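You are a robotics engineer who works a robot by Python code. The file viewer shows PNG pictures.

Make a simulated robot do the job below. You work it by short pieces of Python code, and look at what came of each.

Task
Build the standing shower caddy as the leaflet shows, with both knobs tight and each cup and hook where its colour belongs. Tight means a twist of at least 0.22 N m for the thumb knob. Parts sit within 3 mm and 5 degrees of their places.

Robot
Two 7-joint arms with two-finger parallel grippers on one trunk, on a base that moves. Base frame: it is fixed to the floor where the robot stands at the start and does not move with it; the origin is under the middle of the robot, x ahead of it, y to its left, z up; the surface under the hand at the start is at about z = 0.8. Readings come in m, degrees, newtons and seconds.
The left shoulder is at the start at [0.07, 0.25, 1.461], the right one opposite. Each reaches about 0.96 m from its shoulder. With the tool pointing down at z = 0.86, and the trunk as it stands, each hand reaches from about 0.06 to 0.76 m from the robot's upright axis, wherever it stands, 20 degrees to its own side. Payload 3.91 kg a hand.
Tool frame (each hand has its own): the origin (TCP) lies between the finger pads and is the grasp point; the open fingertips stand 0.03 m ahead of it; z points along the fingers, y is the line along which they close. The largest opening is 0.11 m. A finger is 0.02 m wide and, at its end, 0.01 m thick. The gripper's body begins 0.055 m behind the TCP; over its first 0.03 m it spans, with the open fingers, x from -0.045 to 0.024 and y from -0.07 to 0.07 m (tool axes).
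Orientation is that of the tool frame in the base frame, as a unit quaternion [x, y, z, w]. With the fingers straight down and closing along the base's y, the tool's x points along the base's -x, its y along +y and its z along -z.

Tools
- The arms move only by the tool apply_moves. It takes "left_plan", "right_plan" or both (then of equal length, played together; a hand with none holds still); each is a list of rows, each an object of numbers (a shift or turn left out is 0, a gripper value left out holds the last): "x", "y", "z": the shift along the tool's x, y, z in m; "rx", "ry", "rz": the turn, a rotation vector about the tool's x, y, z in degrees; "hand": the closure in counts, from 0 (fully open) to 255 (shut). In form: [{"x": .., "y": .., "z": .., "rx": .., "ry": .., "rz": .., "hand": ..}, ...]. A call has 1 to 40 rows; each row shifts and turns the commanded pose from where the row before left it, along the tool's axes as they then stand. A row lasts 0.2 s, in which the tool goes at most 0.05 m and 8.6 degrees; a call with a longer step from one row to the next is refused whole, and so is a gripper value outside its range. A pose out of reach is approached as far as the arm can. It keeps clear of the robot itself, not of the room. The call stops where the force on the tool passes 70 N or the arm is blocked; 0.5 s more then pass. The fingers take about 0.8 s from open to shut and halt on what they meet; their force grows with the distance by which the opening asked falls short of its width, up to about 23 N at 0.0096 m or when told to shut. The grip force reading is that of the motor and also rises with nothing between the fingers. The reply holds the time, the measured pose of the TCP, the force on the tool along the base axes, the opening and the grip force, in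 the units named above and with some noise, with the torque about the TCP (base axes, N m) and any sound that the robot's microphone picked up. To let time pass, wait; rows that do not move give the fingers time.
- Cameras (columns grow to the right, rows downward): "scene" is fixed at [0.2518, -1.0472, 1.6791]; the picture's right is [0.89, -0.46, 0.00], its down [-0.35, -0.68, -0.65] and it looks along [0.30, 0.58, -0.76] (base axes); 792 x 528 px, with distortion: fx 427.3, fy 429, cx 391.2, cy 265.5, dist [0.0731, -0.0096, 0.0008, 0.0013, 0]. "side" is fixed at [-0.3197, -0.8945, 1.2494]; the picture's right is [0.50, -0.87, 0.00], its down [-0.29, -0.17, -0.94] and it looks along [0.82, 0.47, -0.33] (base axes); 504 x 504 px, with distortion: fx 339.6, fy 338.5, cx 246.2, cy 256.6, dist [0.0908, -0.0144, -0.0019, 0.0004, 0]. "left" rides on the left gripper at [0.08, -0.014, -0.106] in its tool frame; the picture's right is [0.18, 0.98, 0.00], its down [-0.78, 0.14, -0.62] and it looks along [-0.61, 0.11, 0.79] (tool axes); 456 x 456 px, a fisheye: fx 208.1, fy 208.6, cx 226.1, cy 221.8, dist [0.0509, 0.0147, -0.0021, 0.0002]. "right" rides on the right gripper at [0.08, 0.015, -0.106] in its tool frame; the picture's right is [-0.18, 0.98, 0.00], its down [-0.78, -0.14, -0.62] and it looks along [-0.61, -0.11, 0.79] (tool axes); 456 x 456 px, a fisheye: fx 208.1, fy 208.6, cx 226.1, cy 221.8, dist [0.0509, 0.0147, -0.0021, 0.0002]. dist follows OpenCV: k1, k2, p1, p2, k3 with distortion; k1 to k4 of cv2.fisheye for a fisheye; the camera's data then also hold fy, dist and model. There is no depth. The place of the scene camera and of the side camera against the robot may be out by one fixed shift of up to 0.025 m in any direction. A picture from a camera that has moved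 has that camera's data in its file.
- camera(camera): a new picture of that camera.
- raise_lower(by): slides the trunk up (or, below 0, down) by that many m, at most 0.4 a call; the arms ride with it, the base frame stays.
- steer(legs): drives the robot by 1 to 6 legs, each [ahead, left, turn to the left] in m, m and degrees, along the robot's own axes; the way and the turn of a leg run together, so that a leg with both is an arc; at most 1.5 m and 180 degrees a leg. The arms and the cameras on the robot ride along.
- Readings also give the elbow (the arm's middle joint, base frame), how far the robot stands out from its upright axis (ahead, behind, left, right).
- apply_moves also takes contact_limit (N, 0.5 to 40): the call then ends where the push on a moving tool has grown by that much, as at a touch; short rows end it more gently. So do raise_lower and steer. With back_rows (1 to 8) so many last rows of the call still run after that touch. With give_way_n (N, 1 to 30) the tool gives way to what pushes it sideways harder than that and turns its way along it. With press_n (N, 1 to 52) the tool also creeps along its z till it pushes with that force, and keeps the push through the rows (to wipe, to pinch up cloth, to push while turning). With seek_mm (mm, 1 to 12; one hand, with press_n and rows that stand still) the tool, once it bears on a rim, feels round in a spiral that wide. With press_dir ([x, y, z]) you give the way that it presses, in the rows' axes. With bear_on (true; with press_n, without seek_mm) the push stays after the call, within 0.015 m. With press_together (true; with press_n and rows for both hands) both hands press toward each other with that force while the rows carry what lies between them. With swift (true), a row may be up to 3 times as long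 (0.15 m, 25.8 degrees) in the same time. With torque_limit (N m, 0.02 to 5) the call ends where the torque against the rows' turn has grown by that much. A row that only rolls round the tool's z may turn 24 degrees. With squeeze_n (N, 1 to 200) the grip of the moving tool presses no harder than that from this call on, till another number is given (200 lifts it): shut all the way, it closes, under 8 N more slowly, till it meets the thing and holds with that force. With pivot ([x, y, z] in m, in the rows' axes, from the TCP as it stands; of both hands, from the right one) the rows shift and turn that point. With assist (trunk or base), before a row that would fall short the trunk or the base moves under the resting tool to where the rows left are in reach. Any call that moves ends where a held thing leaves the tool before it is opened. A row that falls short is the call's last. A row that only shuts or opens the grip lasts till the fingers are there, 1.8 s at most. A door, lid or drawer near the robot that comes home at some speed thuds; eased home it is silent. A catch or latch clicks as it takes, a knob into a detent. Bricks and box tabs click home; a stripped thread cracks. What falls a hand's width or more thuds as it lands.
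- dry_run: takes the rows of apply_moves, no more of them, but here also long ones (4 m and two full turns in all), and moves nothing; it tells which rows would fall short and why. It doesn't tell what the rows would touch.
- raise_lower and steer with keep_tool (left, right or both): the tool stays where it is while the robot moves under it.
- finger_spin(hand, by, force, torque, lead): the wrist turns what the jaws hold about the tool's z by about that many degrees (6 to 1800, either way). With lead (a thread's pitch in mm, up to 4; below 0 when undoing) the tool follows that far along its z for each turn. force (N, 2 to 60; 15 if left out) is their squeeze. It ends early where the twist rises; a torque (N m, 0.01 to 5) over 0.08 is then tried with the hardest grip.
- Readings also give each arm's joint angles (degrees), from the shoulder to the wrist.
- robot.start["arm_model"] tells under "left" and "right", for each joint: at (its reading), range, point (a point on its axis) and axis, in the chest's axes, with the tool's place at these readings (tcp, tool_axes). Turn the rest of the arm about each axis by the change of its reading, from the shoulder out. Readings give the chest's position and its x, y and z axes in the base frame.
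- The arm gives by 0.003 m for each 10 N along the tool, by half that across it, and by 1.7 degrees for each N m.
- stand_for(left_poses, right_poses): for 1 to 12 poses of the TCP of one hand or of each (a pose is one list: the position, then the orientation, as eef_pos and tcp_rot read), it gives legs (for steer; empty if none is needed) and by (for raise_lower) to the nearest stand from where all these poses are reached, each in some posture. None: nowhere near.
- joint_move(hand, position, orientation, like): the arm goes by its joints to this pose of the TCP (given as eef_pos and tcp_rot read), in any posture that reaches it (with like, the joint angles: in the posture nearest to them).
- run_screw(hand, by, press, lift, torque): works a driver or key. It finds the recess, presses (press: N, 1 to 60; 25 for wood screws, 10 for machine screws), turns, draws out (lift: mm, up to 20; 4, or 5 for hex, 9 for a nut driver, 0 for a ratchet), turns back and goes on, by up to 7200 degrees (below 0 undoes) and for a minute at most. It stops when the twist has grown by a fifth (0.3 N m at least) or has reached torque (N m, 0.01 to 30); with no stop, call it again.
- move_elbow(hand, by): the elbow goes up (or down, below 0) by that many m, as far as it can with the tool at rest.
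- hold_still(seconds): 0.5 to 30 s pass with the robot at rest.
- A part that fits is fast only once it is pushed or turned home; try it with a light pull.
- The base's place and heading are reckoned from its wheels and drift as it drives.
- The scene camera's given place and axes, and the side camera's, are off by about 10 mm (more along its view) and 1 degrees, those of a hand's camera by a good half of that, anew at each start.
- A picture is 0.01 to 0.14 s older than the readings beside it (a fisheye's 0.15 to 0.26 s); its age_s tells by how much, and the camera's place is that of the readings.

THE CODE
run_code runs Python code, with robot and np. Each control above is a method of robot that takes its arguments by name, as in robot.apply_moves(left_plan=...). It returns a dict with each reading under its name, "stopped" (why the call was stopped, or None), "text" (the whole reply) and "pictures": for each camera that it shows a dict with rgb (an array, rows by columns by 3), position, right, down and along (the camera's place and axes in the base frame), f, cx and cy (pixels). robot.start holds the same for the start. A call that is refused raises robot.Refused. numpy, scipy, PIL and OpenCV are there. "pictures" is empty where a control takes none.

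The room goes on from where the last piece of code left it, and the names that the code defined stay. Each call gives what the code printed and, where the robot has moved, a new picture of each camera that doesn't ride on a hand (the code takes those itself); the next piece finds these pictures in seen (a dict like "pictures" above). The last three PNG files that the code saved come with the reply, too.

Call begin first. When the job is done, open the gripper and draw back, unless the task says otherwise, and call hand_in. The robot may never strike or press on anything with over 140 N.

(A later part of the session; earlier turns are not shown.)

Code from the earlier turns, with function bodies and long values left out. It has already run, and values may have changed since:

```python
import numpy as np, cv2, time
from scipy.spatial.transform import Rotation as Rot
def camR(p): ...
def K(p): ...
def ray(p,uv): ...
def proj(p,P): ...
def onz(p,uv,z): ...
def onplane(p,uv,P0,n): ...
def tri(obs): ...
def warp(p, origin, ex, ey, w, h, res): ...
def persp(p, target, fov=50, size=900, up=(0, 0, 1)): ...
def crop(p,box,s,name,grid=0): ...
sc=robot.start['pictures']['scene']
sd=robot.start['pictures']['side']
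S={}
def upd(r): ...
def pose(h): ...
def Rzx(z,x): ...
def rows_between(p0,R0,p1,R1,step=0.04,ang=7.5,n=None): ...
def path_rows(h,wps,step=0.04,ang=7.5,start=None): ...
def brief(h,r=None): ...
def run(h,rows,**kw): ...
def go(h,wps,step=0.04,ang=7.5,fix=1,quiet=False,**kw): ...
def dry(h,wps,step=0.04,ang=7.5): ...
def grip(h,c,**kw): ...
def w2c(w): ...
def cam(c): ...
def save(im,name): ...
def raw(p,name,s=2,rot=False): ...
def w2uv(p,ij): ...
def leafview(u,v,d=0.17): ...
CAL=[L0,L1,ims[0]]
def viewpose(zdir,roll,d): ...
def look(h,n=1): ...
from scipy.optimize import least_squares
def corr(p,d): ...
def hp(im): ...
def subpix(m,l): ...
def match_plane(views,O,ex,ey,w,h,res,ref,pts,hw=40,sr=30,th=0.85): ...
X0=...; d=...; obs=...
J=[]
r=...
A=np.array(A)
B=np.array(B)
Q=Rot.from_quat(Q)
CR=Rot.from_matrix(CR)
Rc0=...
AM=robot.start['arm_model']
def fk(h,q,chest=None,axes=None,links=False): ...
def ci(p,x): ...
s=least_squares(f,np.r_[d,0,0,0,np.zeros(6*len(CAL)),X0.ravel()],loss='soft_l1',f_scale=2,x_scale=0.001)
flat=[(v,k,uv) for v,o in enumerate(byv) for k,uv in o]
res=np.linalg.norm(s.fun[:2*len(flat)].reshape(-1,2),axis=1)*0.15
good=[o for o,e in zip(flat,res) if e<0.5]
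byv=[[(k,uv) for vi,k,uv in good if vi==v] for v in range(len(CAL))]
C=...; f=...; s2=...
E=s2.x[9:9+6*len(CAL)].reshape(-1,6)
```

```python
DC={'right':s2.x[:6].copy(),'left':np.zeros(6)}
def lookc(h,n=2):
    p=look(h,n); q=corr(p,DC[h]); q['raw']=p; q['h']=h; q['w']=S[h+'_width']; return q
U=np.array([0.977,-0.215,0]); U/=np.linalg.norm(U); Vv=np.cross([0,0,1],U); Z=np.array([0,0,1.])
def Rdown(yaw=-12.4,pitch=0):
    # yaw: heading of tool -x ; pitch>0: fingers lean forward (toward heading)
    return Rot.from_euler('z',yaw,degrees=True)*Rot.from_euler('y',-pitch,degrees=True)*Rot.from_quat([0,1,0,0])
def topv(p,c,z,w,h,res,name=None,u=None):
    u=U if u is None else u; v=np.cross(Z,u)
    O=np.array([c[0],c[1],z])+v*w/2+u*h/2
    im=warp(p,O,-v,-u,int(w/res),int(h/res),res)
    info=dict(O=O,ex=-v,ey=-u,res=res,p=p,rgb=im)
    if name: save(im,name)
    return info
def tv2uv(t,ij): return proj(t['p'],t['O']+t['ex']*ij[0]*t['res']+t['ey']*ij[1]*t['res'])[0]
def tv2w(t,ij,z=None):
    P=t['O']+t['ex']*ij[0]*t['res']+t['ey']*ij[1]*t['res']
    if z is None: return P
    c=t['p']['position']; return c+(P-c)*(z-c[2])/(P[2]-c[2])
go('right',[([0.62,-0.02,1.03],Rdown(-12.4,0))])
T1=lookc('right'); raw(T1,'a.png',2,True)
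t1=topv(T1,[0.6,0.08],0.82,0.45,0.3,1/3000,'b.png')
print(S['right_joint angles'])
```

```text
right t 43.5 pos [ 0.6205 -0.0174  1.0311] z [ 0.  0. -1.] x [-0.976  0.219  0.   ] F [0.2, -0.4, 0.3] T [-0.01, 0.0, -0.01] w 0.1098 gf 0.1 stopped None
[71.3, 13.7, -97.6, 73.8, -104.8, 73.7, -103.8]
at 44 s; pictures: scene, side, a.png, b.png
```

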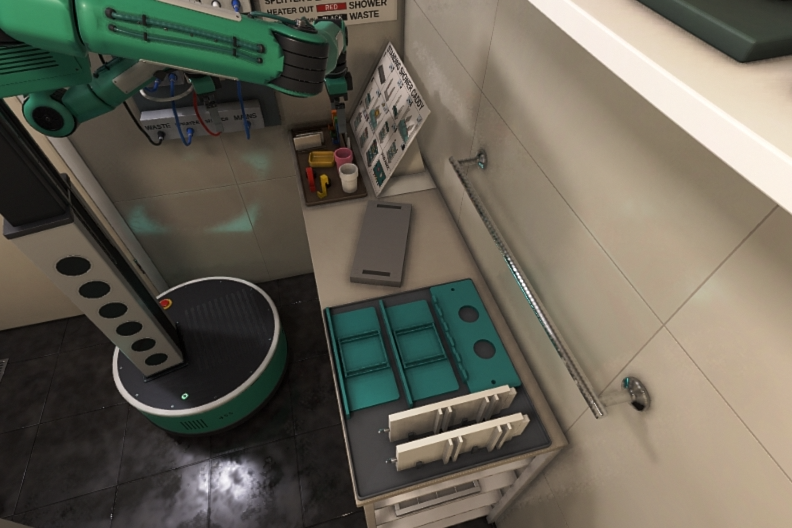

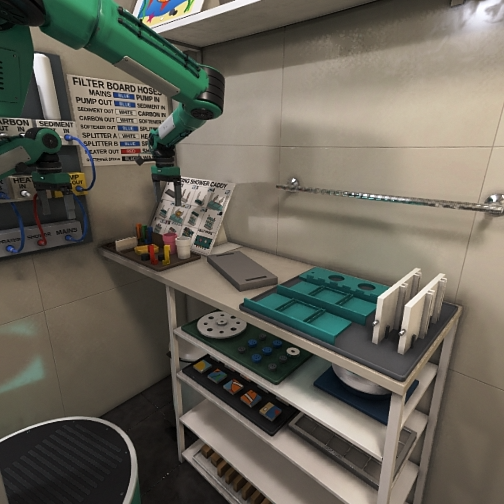

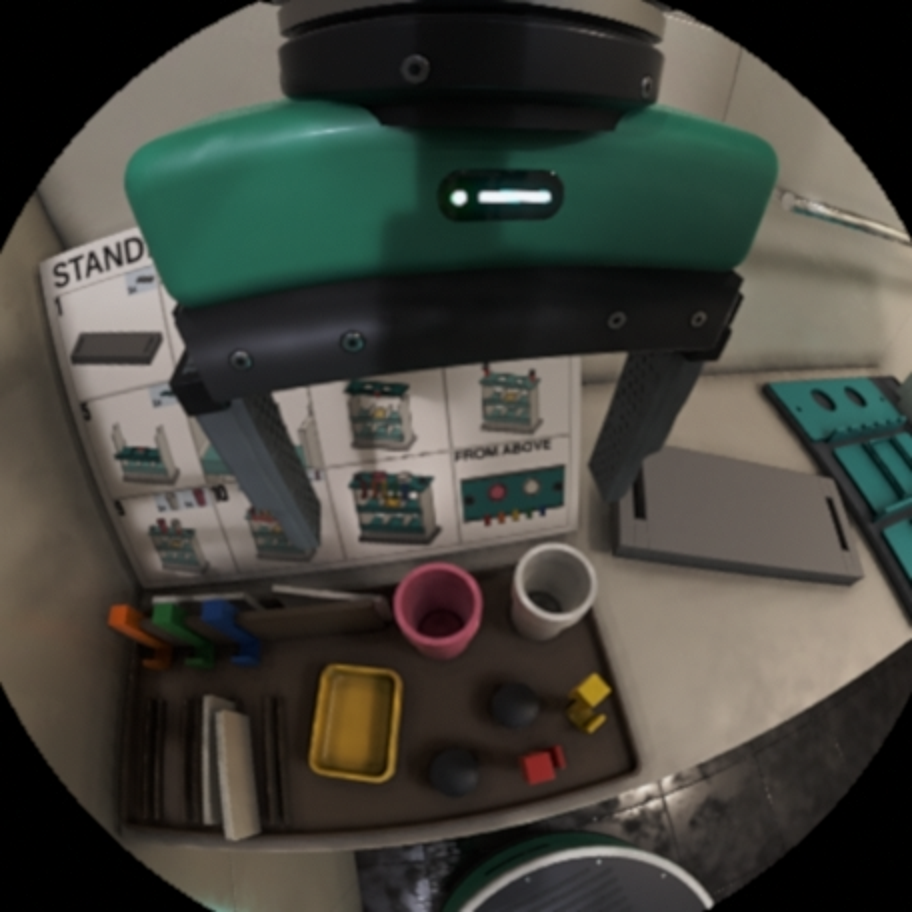

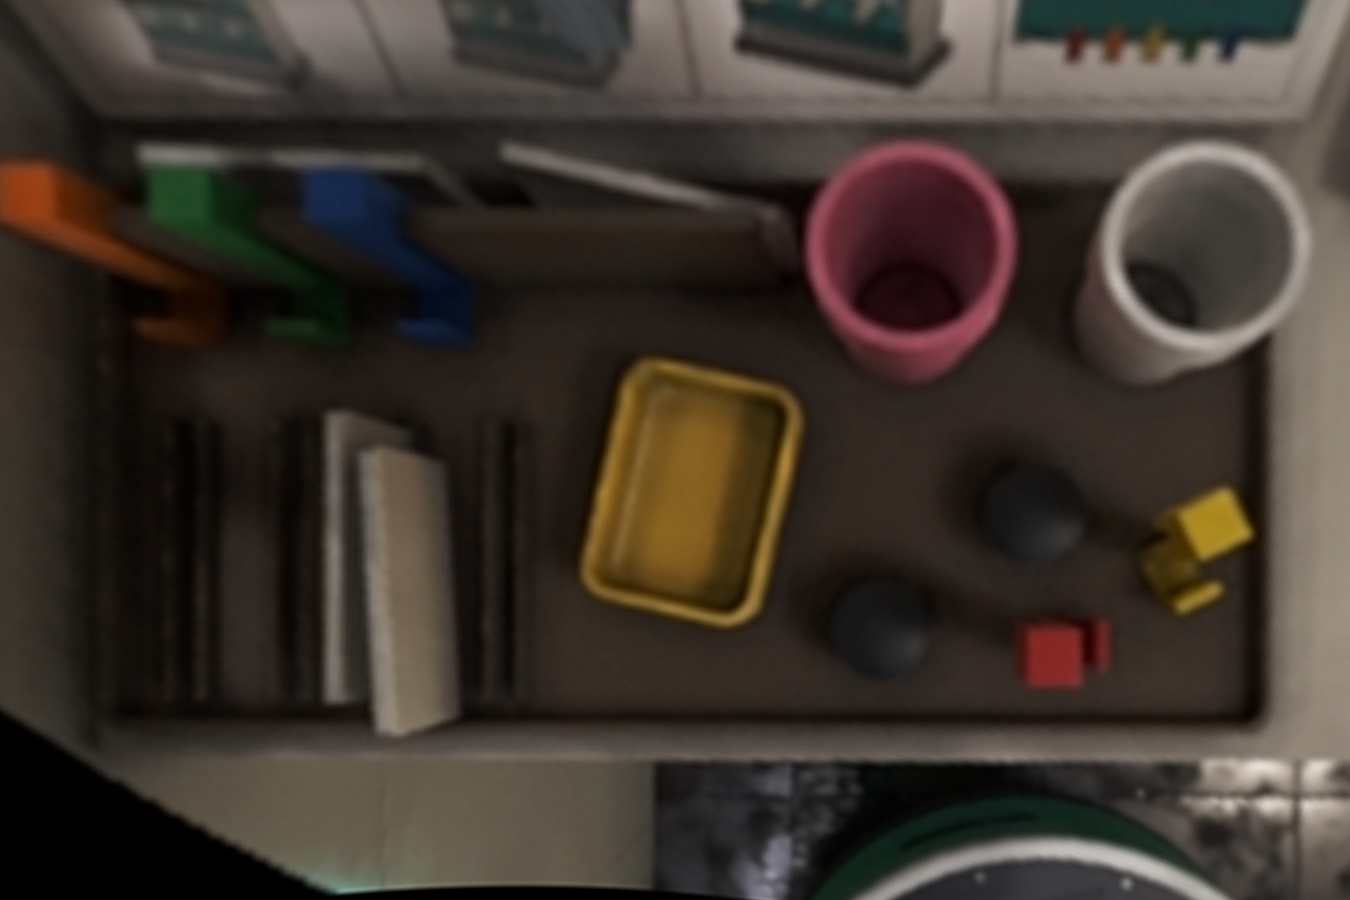

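```python
go('right',[([0.66,0.10,1.01],Rdown(-12.4,0))])
T2=lookc('right')
t2=topv(T2,[0.6,0.08],0.82,0.45,0.3,1/3000,'a.png')
print(S['right_joint angles'],S['right_elbow'])
go('right',[([0.62,0.0,1.0],Rdown(-12.4,0))])
go('right',[([0.60,0.02,1.0],Rdown(50,20))])
T3=lookc('right')
q3=persp(T3,[0.62,0.15,0.83],70,1100); save(q3,'b.png')
print(S['right_joint angles'],S['right_elbow'])
```

```text
right t 45.3 pos [0.66   0.0994 1.0094] z [-0.002 -0.002 -1.   ] x [-0.978  0.211  0.002] F [0.1, -0.4, 1.0] T [0.02, 0.0, 0.02] w 0.1098 gf 0.1 stopped None
[68.9, -8.0, -96.5, 43.0, -102.3, 72.5, -113.6] [0.4364, -0.1734, 1.3166]
right t 47.4 pos [ 0.6215 -0.0011  0.9984] z [ 0.     0.002 -1.   ] x [-0.975  0.223  0.   ] F [0.0, -0.2, 0.4] T [-0.02, -0.02, 0.0] w 0.1098 gf 0.0 stopped None
right t 50.3 pos [0.6001 0.0177 1.0006] z [ 0.226  0.261 -0.938] x [-0.605 -0.718 -0.345] F [0.6, -0.8, -0.2] T [0.02, 0.03, -0.02] w 0.1098 gf 0.1 stopped None
[71.5, 16.8, -106.7, 83.5, -117.2, 48.7, -151.3] [0.4364, -0.3462, 1.3291]
at 51 s; pictures: scene, side, a.png, b.png
```

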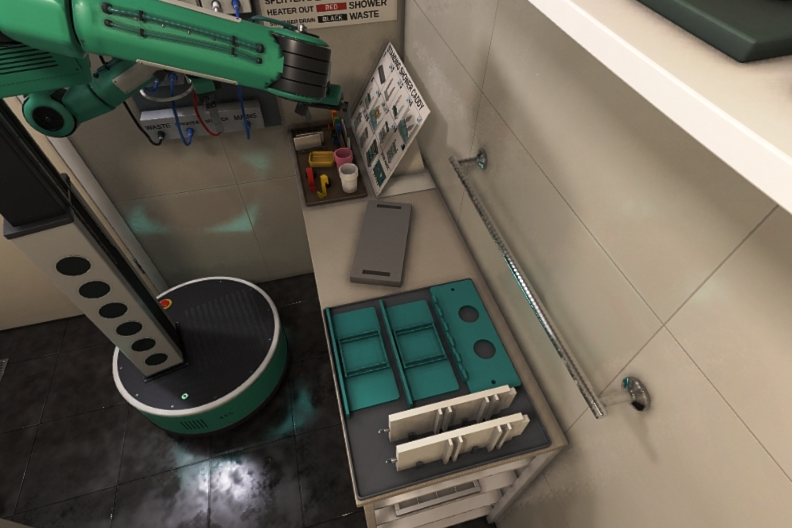

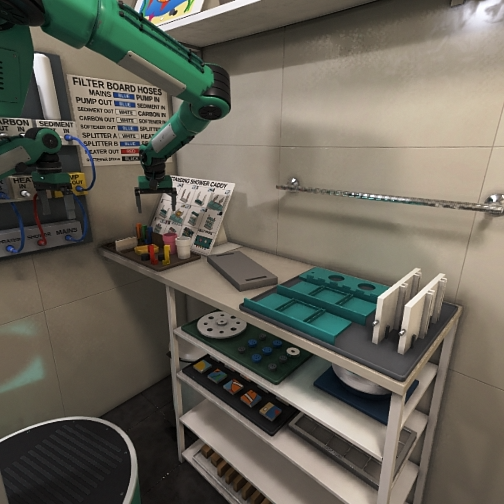

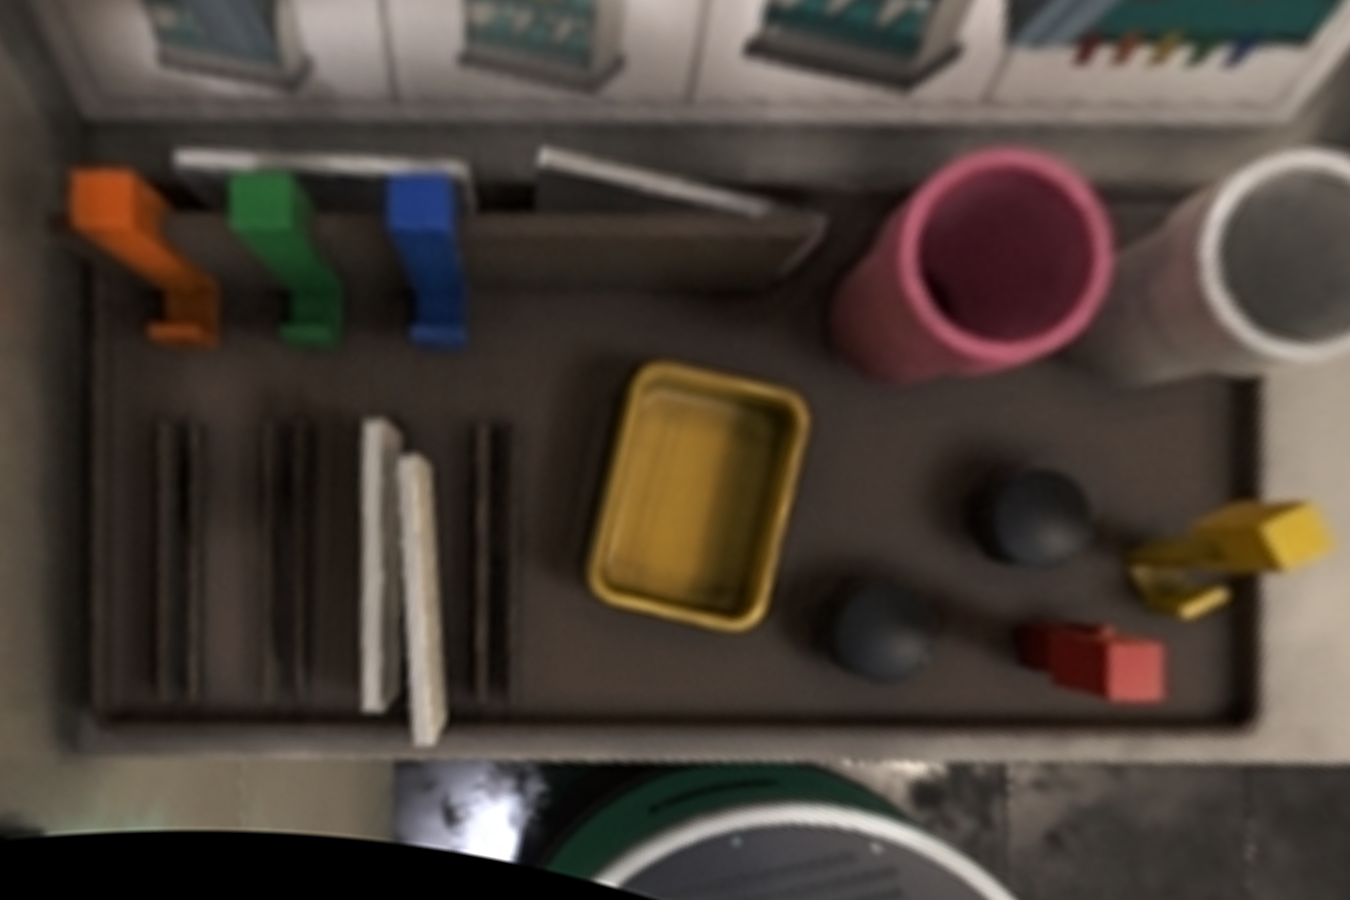

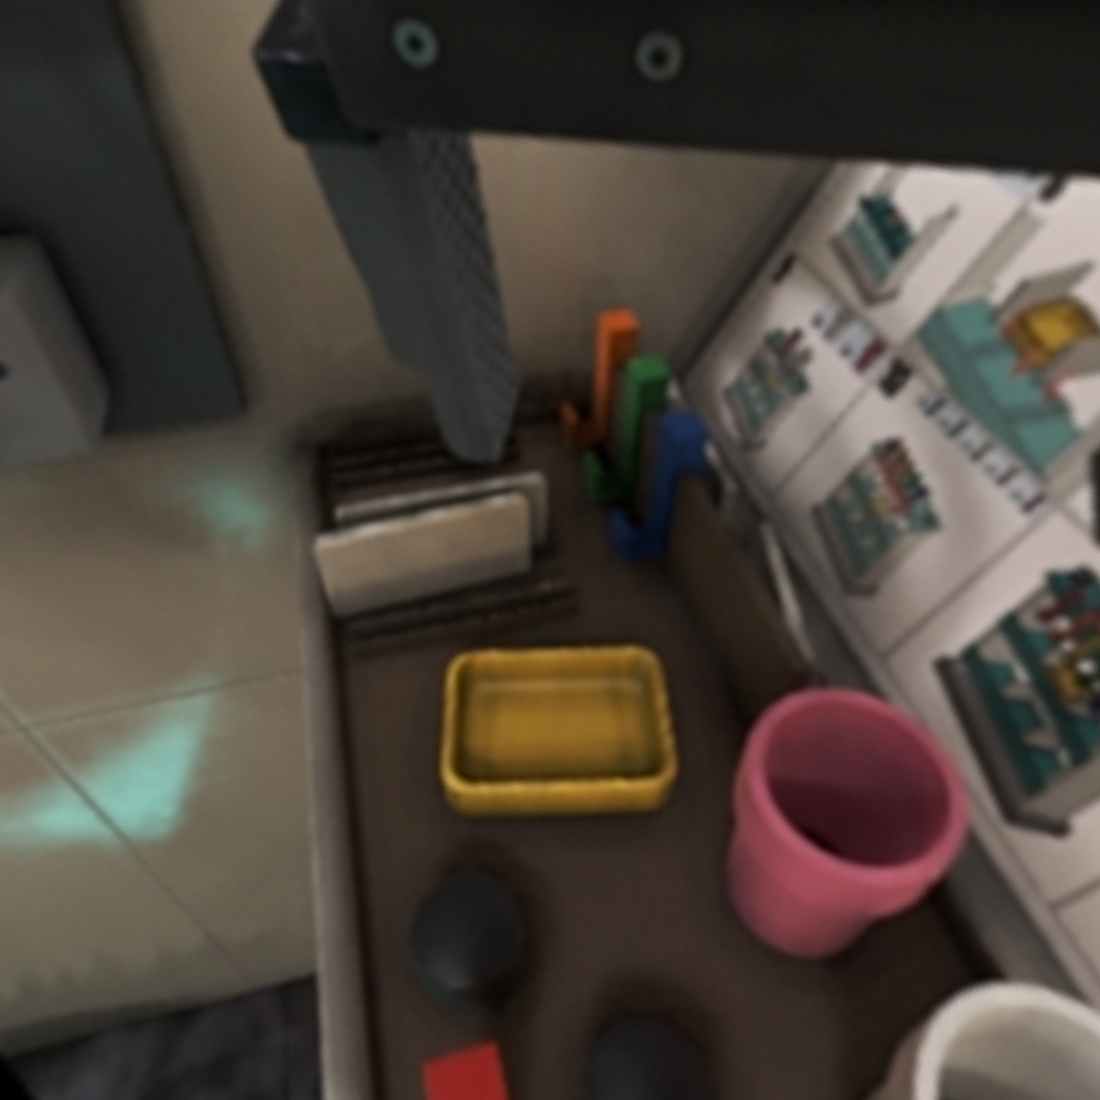

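```python
go('right',[([0.60,-0.1,1.03],Rdown(-12.4,0)),([0.66,-0.28,1.0],Rdown(-34,0))])
B1=lookc('right')
ub=np.array([np.cos(np.radians(-34)),np.sin(np.radians(-34)),0])
b1=topv(B1,[0.6,-0.32],0.835,0.4,0.25,1/3000,'a.png',u=ub)
print(S['right_joint angles'],S['right_elbow'])
go('right',[([0.60,-0.40,1.0],Rdown(-34,0))])
B2=lookc('right')
b2=topv(B2,[0.6,-0.32],0.835,0.4,0.25,1/3000,'b.png',u=ub)
print(S['right_joint angles'],S['right_elbow'])
go('right',[([0.58,-0.60,1.03],Rdown(-12.4,5))])
M1=lookc('right')
m1=topv(M1,[0.53,-0.68],0.825,0.55,0.45,1/2400,'c.png')
print(S['right_joint angles'],S['right_elbow'])
```

```text
right t 54.8 pos [ 0.6603 -0.2799  1.0007] z [-0.001  0.004 -1.   ] x [-0.828  0.56   0.003] F [-0.1, -0.9, -0.1] T [-0.02, 0.0, 0.01] w 0.1098 gf 0.0 stopped None
[69.3, 37.2, -96.8, 72.6, -100.8, 66.6, -107.3] [0.3806, -0.4798, 1.341]
right t 57.2 pos [ 0.5975 -0.4002  0.9997] z [-0.002  0.001 -1.   ] x [-0.828  0.56   0.002] F [-0.2, -0.1, -0.6] T [0.01, 0.01, -0.02] w 0.1098 gf 0.0 stopped None
[67.5, 53.1, -96.8, 82.0, -101.1, 63.9, -113.7] [0.3059, -0.5606, 1.3606]
right t 60.8 pos [ 0.5797 -0.5982  1.0293] z [ 0.088 -0.022 -0.996] x [-0.973  0.214 -0.091] F [-0.5, 0.0, 0.9] T [0.01, -0.01, 0.02] w 0.1098 gf 0.0 stopped None
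[66.6, 66.8, -94.0, 72.7, -93.8, 58.0, -159.8] [0.2315, -0.6115, 1.3899]
at 61 s; pictures: scene, side, a.png, b.png, c.png
```

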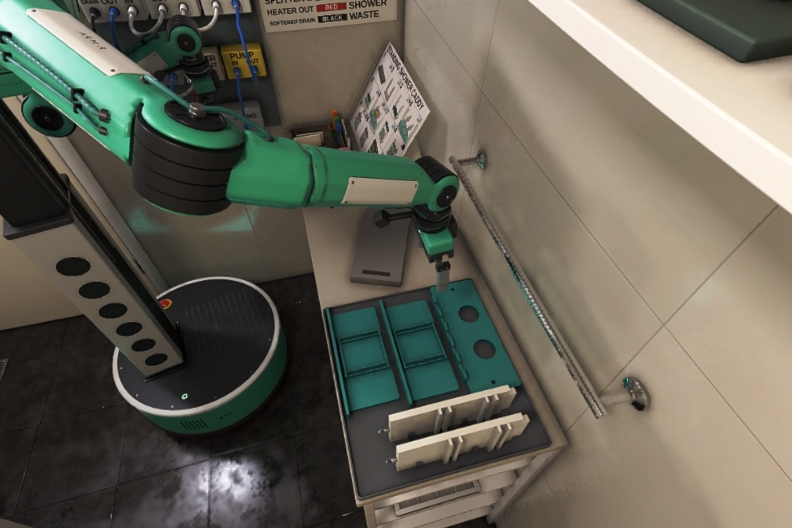

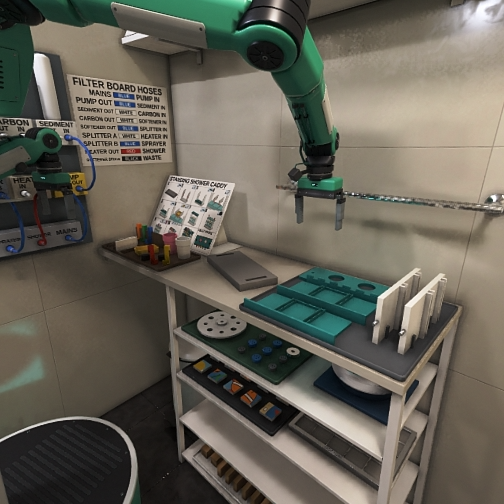

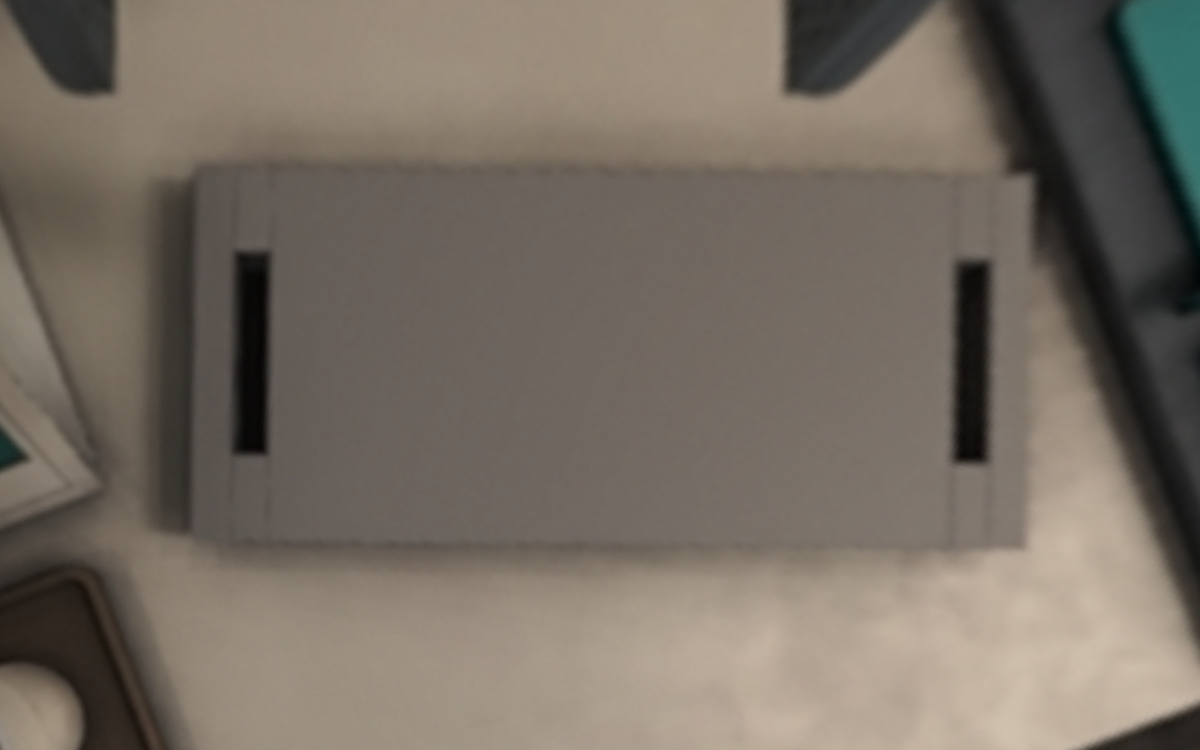

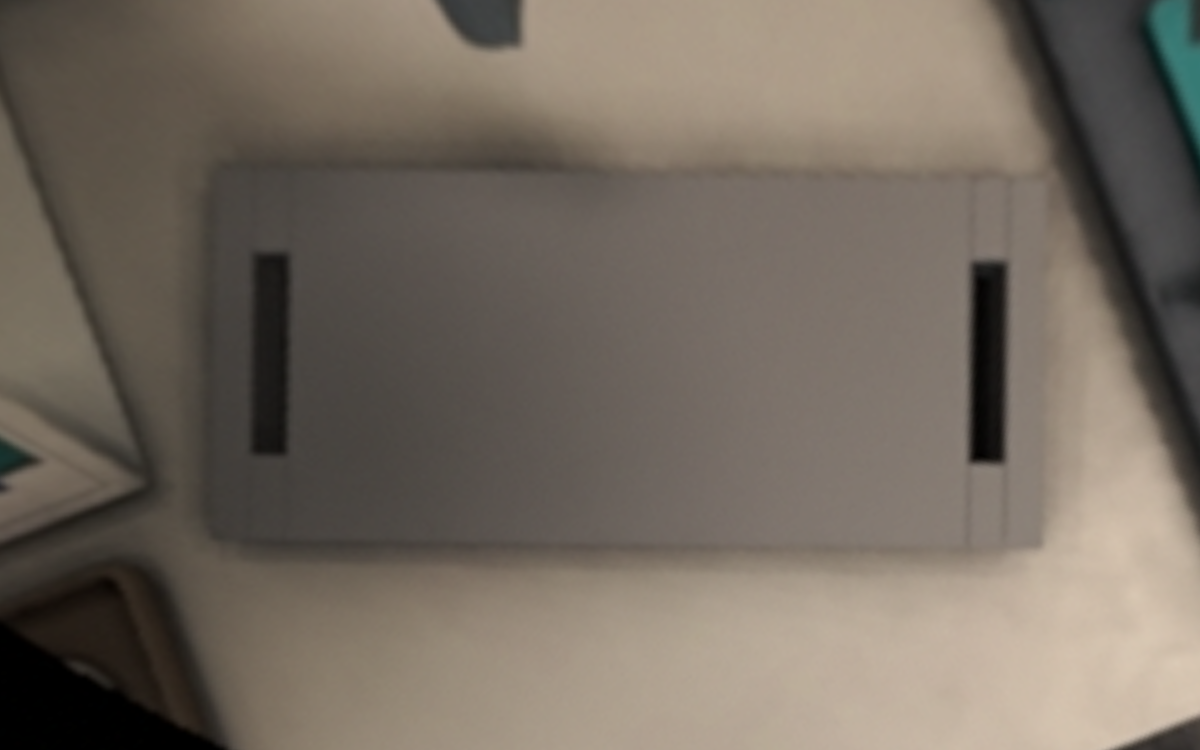

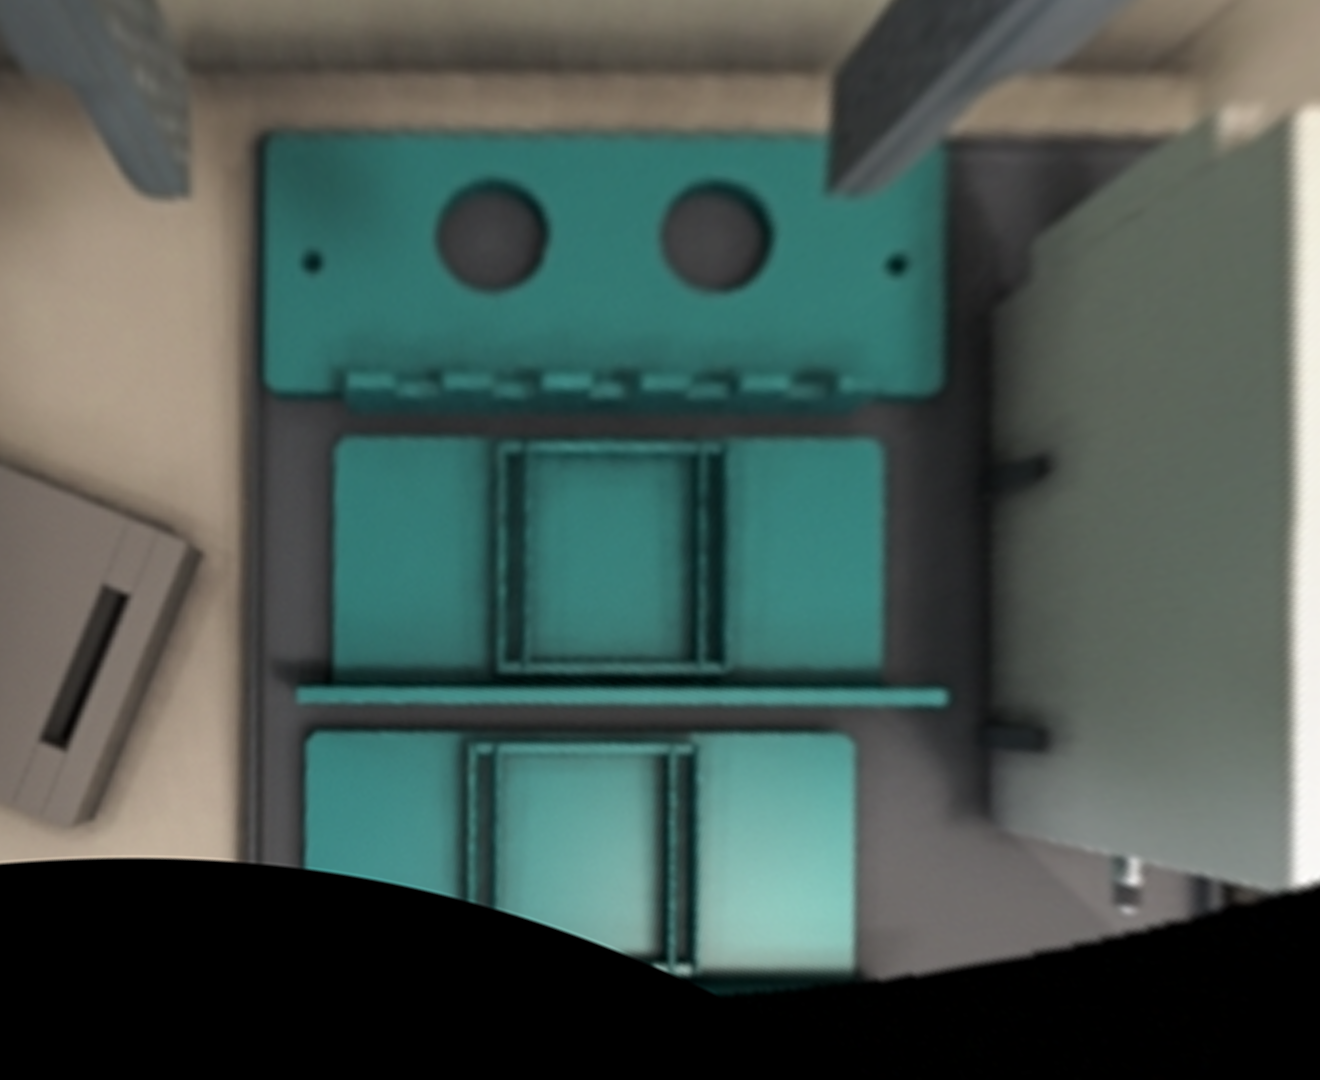

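```python
def T2W(u,v,z): return U*u+Vv*v+Z*z
def W2T(P): P=np.array(P); return np.stack([P@U,P@Vv,P@Z],-1)
def tvtri(*o):
    X,e=tri([(t['p'],tv2uv(t,ij)) for t,ij in o]); return X,np.abs(e).max()
for a,b in [((236,253),(254,254)),((270,253),(290,254)),((268,455),(287,454)),((234,455),(251,454)),((956,261),(973,262)),((991,261),(1007,262)),((988,463),(1005,464)),((953,463),(970,464))]:
    print(tvtri((b1,a),(b2,b)))
go('right',[(T2W(0.60,-0.56,1.03),Rdown(-12.4,0))])
M2=lookc('right')
m2=topv(M2,[0.53,-0.68],0.825,0.55,0.45,1/2400,'a.png')
print(S['right_joint angles'],S['right_elbow'])
dry('right',[(T2W(0.60,-0.75,1.05),Rdown(-50,0))])
```

```text
(array([ 0.7056, -0.243 ,  0.8228]), np.float64(0.3))
(array([ 0.6995, -0.253 ,  0.8214]), np.float64(0.4))
(array([ 0.6415, -0.213 ,  0.8217]), np.float64(0.2))
(array([ 0.648 , -0.2033,  0.8232]), np.float64(0.1))
(array([ 0.5632, -0.4491,  0.823 ]), np.float64(0.3))
(array([ 0.5565, -0.4586,  0.8237]), np.float64(0.3))
(array([ 0.4987, -0.4189,  0.8233]), np.float64(0.4))
(array([ 0.5055, -0.4088,  0.8233]), np.float64(0.4))
right t 63.1 pos [ 0.4676 -0.6771  1.0314] z [-0.008  0.003 -1.   ] x [-0.977  0.213  0.008] F [-0.5, 0.4, -0.1] T [0.01, -0.01, -0.01] w 0.1098 gf 0.0 stopped None
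[61.8, 79.5, -93.5, 77.4, -88.3, 58.7, -170.0] [0.1518, -0.6418, 1.4151]
every row is in reach
at 64 s; pictures: scene, side, a.png
```

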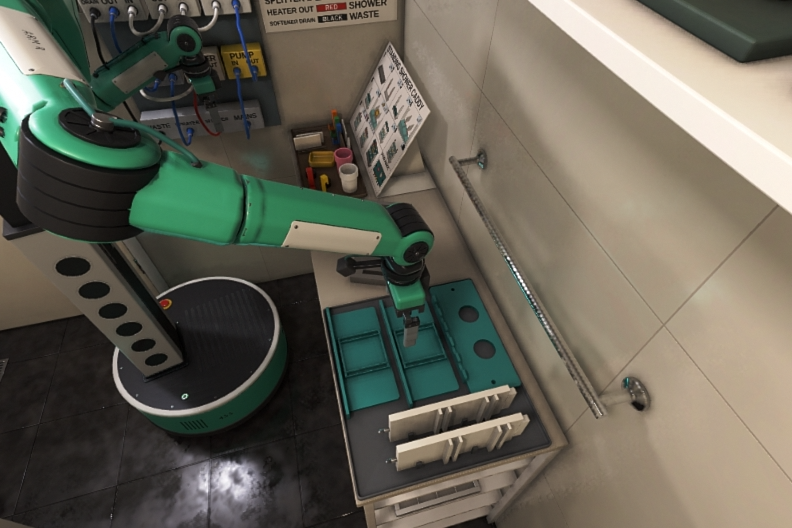

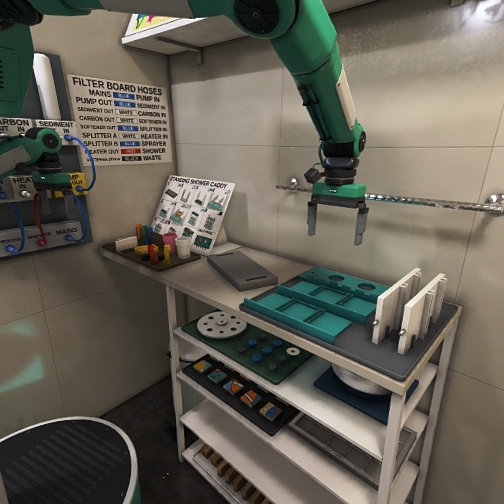

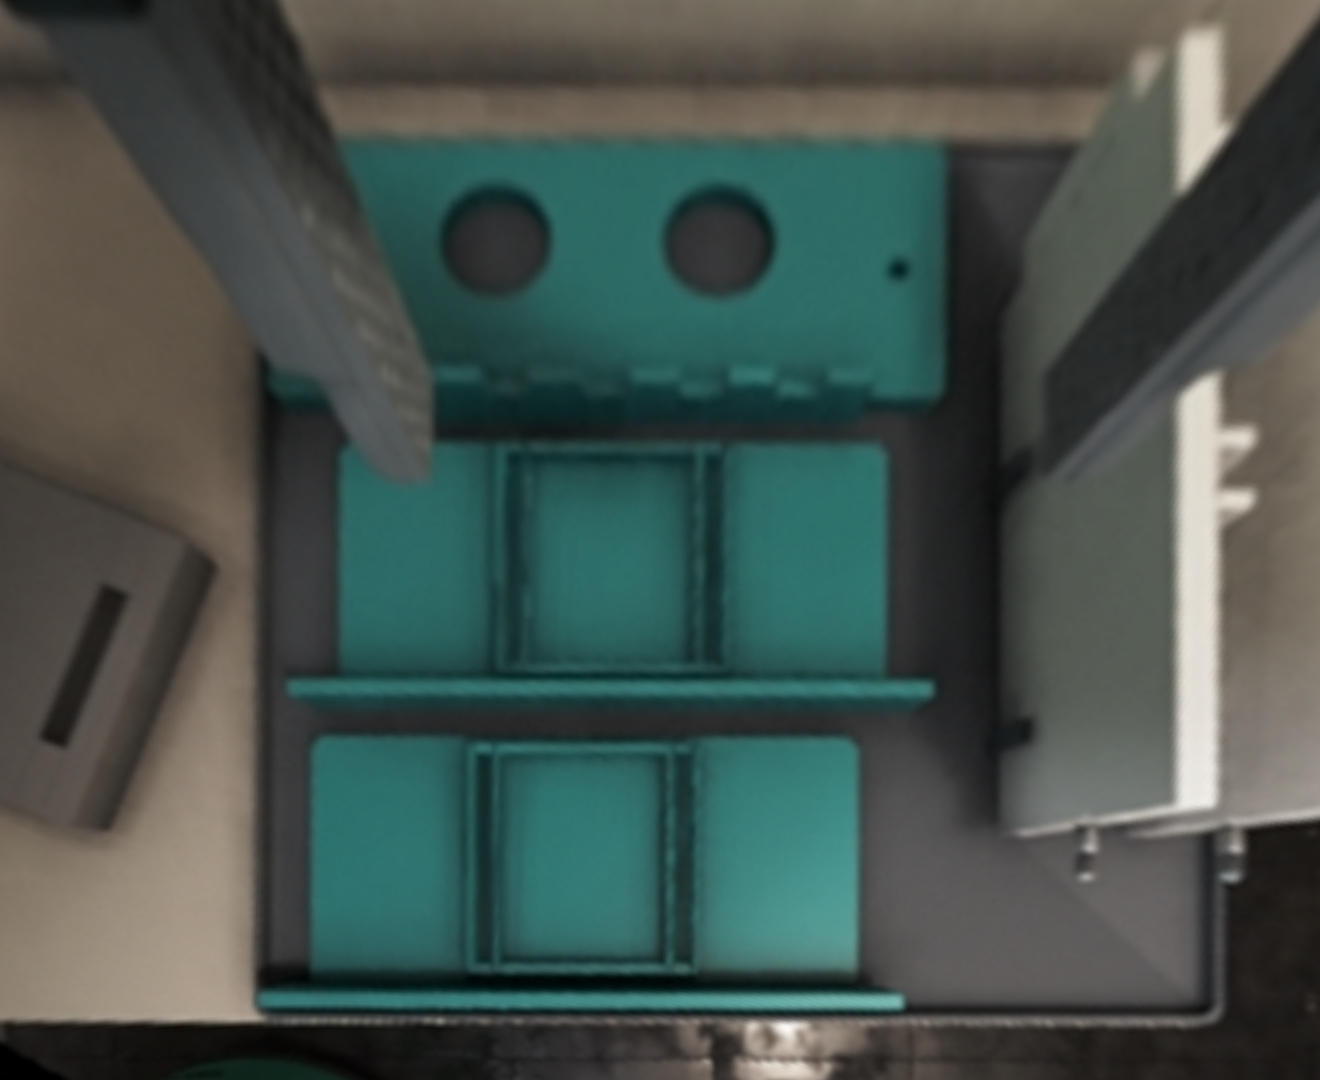

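```python
go('right',[(T2W(0.62,-0.75,1.05),Rdown(-60,0))])
P1=lookc('right')
print(W2T(P1['position']))
p1=topv(P1,T2W(0.65,-0.72,0),0.905,0.2,0.36,1/3000,'a.png')
print(S['right_joint angles'],S['right_elbow'])
raw(P1,'b.png',2,True)
```

```text
right t 66.2 pos [ 0.446  -0.8656  1.0484] z [-0.006 -0.003 -1.   ] x [-0.504  0.864  0.   ] F [-0.2, 0.2, 0.4] T [0.0, -0.02, 0.03] w 0.1098 gf 0.1 stopped None
[ 0.578  -0.6745  1.1562]
[61.8, 70.8, -94.2, 33.3, -68.6, 65.8, -161.8] [0.2025, -0.6205, 1.3878]
at 67 s; pictures: scene, side, a.png, b.png
```

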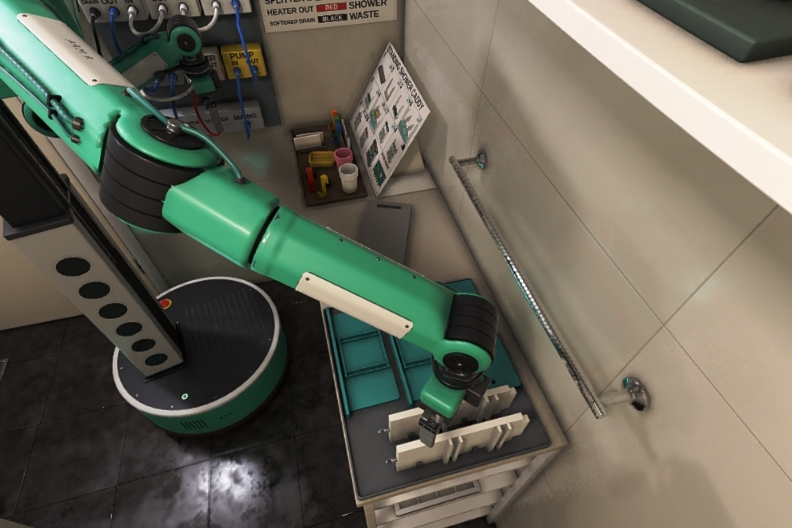

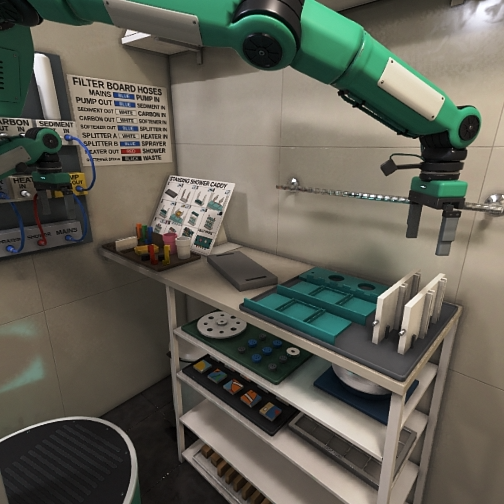

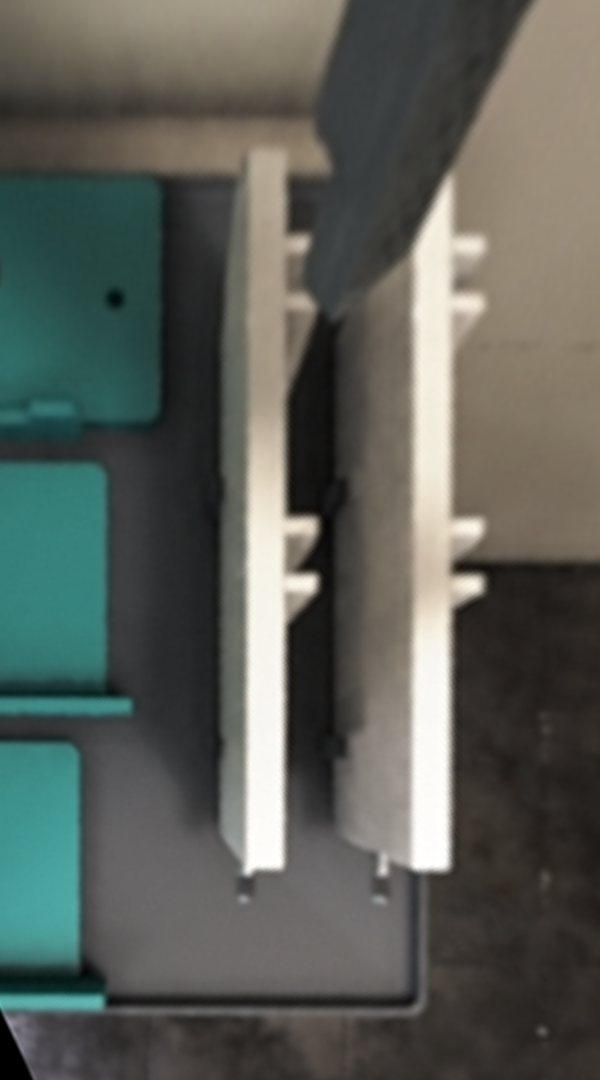

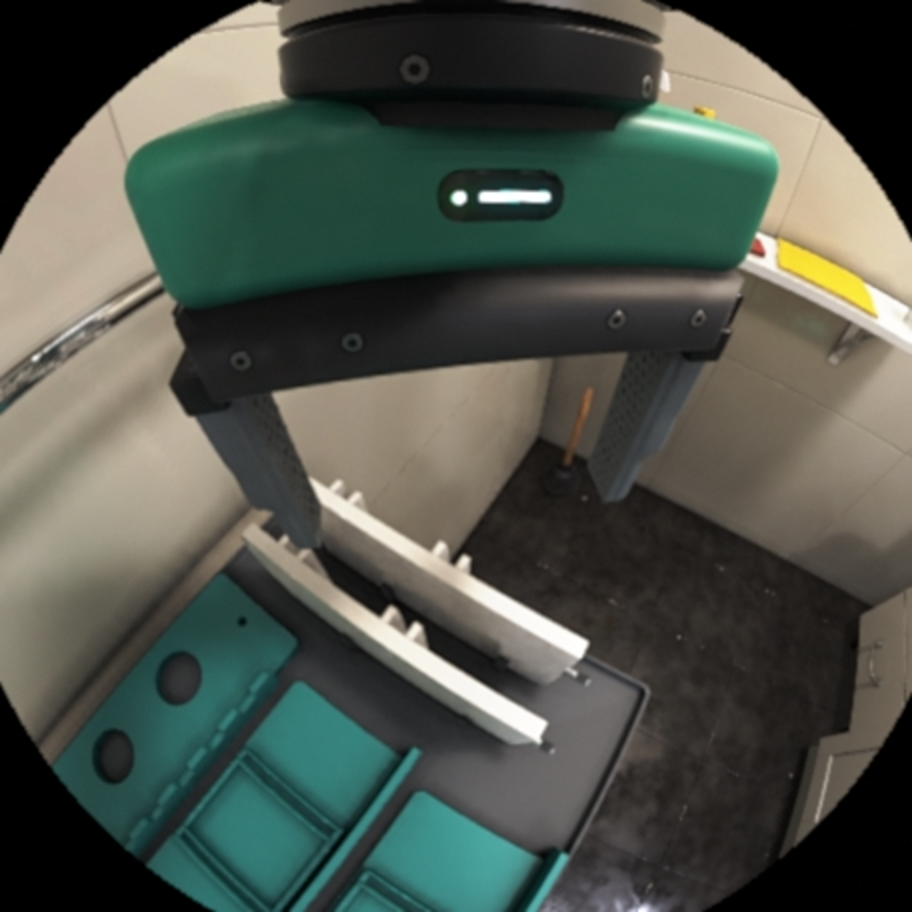

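```python
go('right',[(T2W(0.45,-0.40,1.12),Rdown(-30,0))])
print(S['right_joint angles'],S['stands out'])
d=T2W(0.03,-0.28,0)
r=upd(robot.steer(legs=[[float(d[0]),float(d[1]),0],[0,0,-12.1]])); print(r['text'])
```

```text
right t 69.7 pos [ 0.3517 -0.4871  1.1201] z [-0.001  0.002 -1.   ] x [-0.867  0.499  0.002] F [0.4, 0.6, -0.8] T [0.01, 0.01, -0.03] w 0.1098 gf 0.0 stopped None
[60.4, 94.8, -88.4, 124.5, -104.8, 65.9, -117.2] [0.409, 0.29, 0.313, 0.724]
t: 73.0
left_eef_pos: [0.3068, -0.2047, 1.0229]
left_tcp_rot: [0.108, 0.994, 0.001, 0.0]
left_wrist_force: [0.6, 0.2, 0.9]
left_ft_torque: [0.01, -0.01, -0.02]
left_width: 0.1096
left_gripper_force: 0.1
left_joint angles: [-17.2, -7.3, -14.7, 130.4, -12.2, -114.8, 6.9]
left_elbow: [-0.0155, -0.0856, 1.0767]
right_eef_pos: [0.2078, -0.8317, 1.1189]
right_tcp_rot: [0.36, 0.933, 0.0, 0.0]
right_wrist_force: [0.7, 0.2, 0.1]
right_ft_torque: [0.0, -0.02, 0.0]
right_width: 0.1098
right_gripper_force: 0.0
right_joint angles: [60.4, 94.8, -88.5, 124.5, -104.8, 65.9, -117.3]
right_elbow: [-0.1145, -0.93, 1.4673]
trunk travel left (down, up): [-0.895, 0.045]
robot x, y, heading: [-0.0312, -0.2801, -12.4]
stands out: [0.409, 0.29, 0.313, 0.724]
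chest position: [-0.0293, -0.2843, 1.4603]
chest axes: [[0.9766, -0.215, -0.0011], [0.215, 0.9766, 0.0022], [0.0006, -0.0024, 1.0]]
at 73 s; pictures: scene, side
```

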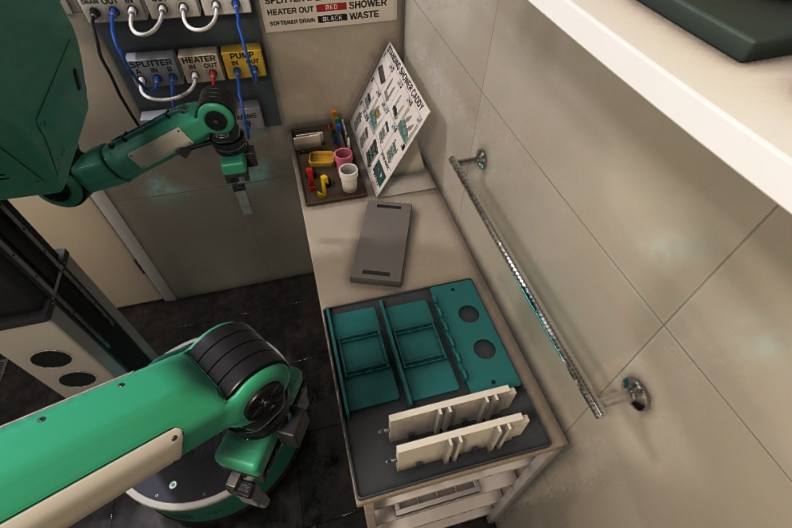

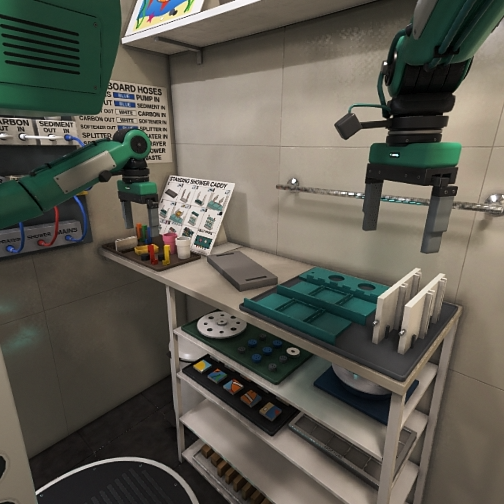

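```python
def lineuz(obs):
    A=[];b=[]
    for p,uv in obs:
        d=W2T(ray(p,uv)[0]); c=W2T(p['position']); n=np.array([-d[2],d[0]]); n/=np.linalg.norm(n)
        A.append(n); b.append(n@c[[0,2]])
    return np.linalg.lstsq(np.array(A),np.array(b),rcond=None)[0]
print('shelf',lineuz([(sc,(528,0)),(sc,(792,215)),(sd,(122,40)),(sd,(200,14))]))
print('rail',lineuz([(sc,(452,160)),(sc,(598,413)),(sd,(278,186)),(sd,(500,210))]))
r=upd(robot.move_elbow(hand='right',by=-0.2)); print(S['right_joint angles'],S['right_elbow'],r['stopped'])
dry('right',[(T2W(0.62,-0.85,1.05),Rdown(-12.4,0)),(T2W(0.64,-0.83,1.0),Rdown(77.6,25))])
```

```text
shelf [0.6543 1.5606]
rail [0.8104 1.0907]
[120.3, 98.6, -143.4, 124.5, -107.4, 73.6, -119.6] [-0.1357, -0.9189, 1.4228] None
right hand would fall short: row 2, 3, 4 (row 2: joint 7 at its end (1 is at the shoulder); short by 0.019 m and 30.0 degrees; another posture of the arm reaches the last pose; with assist the robot looks for a place from which the rows are in reach)
at 76 s; pictures: scene, side
```

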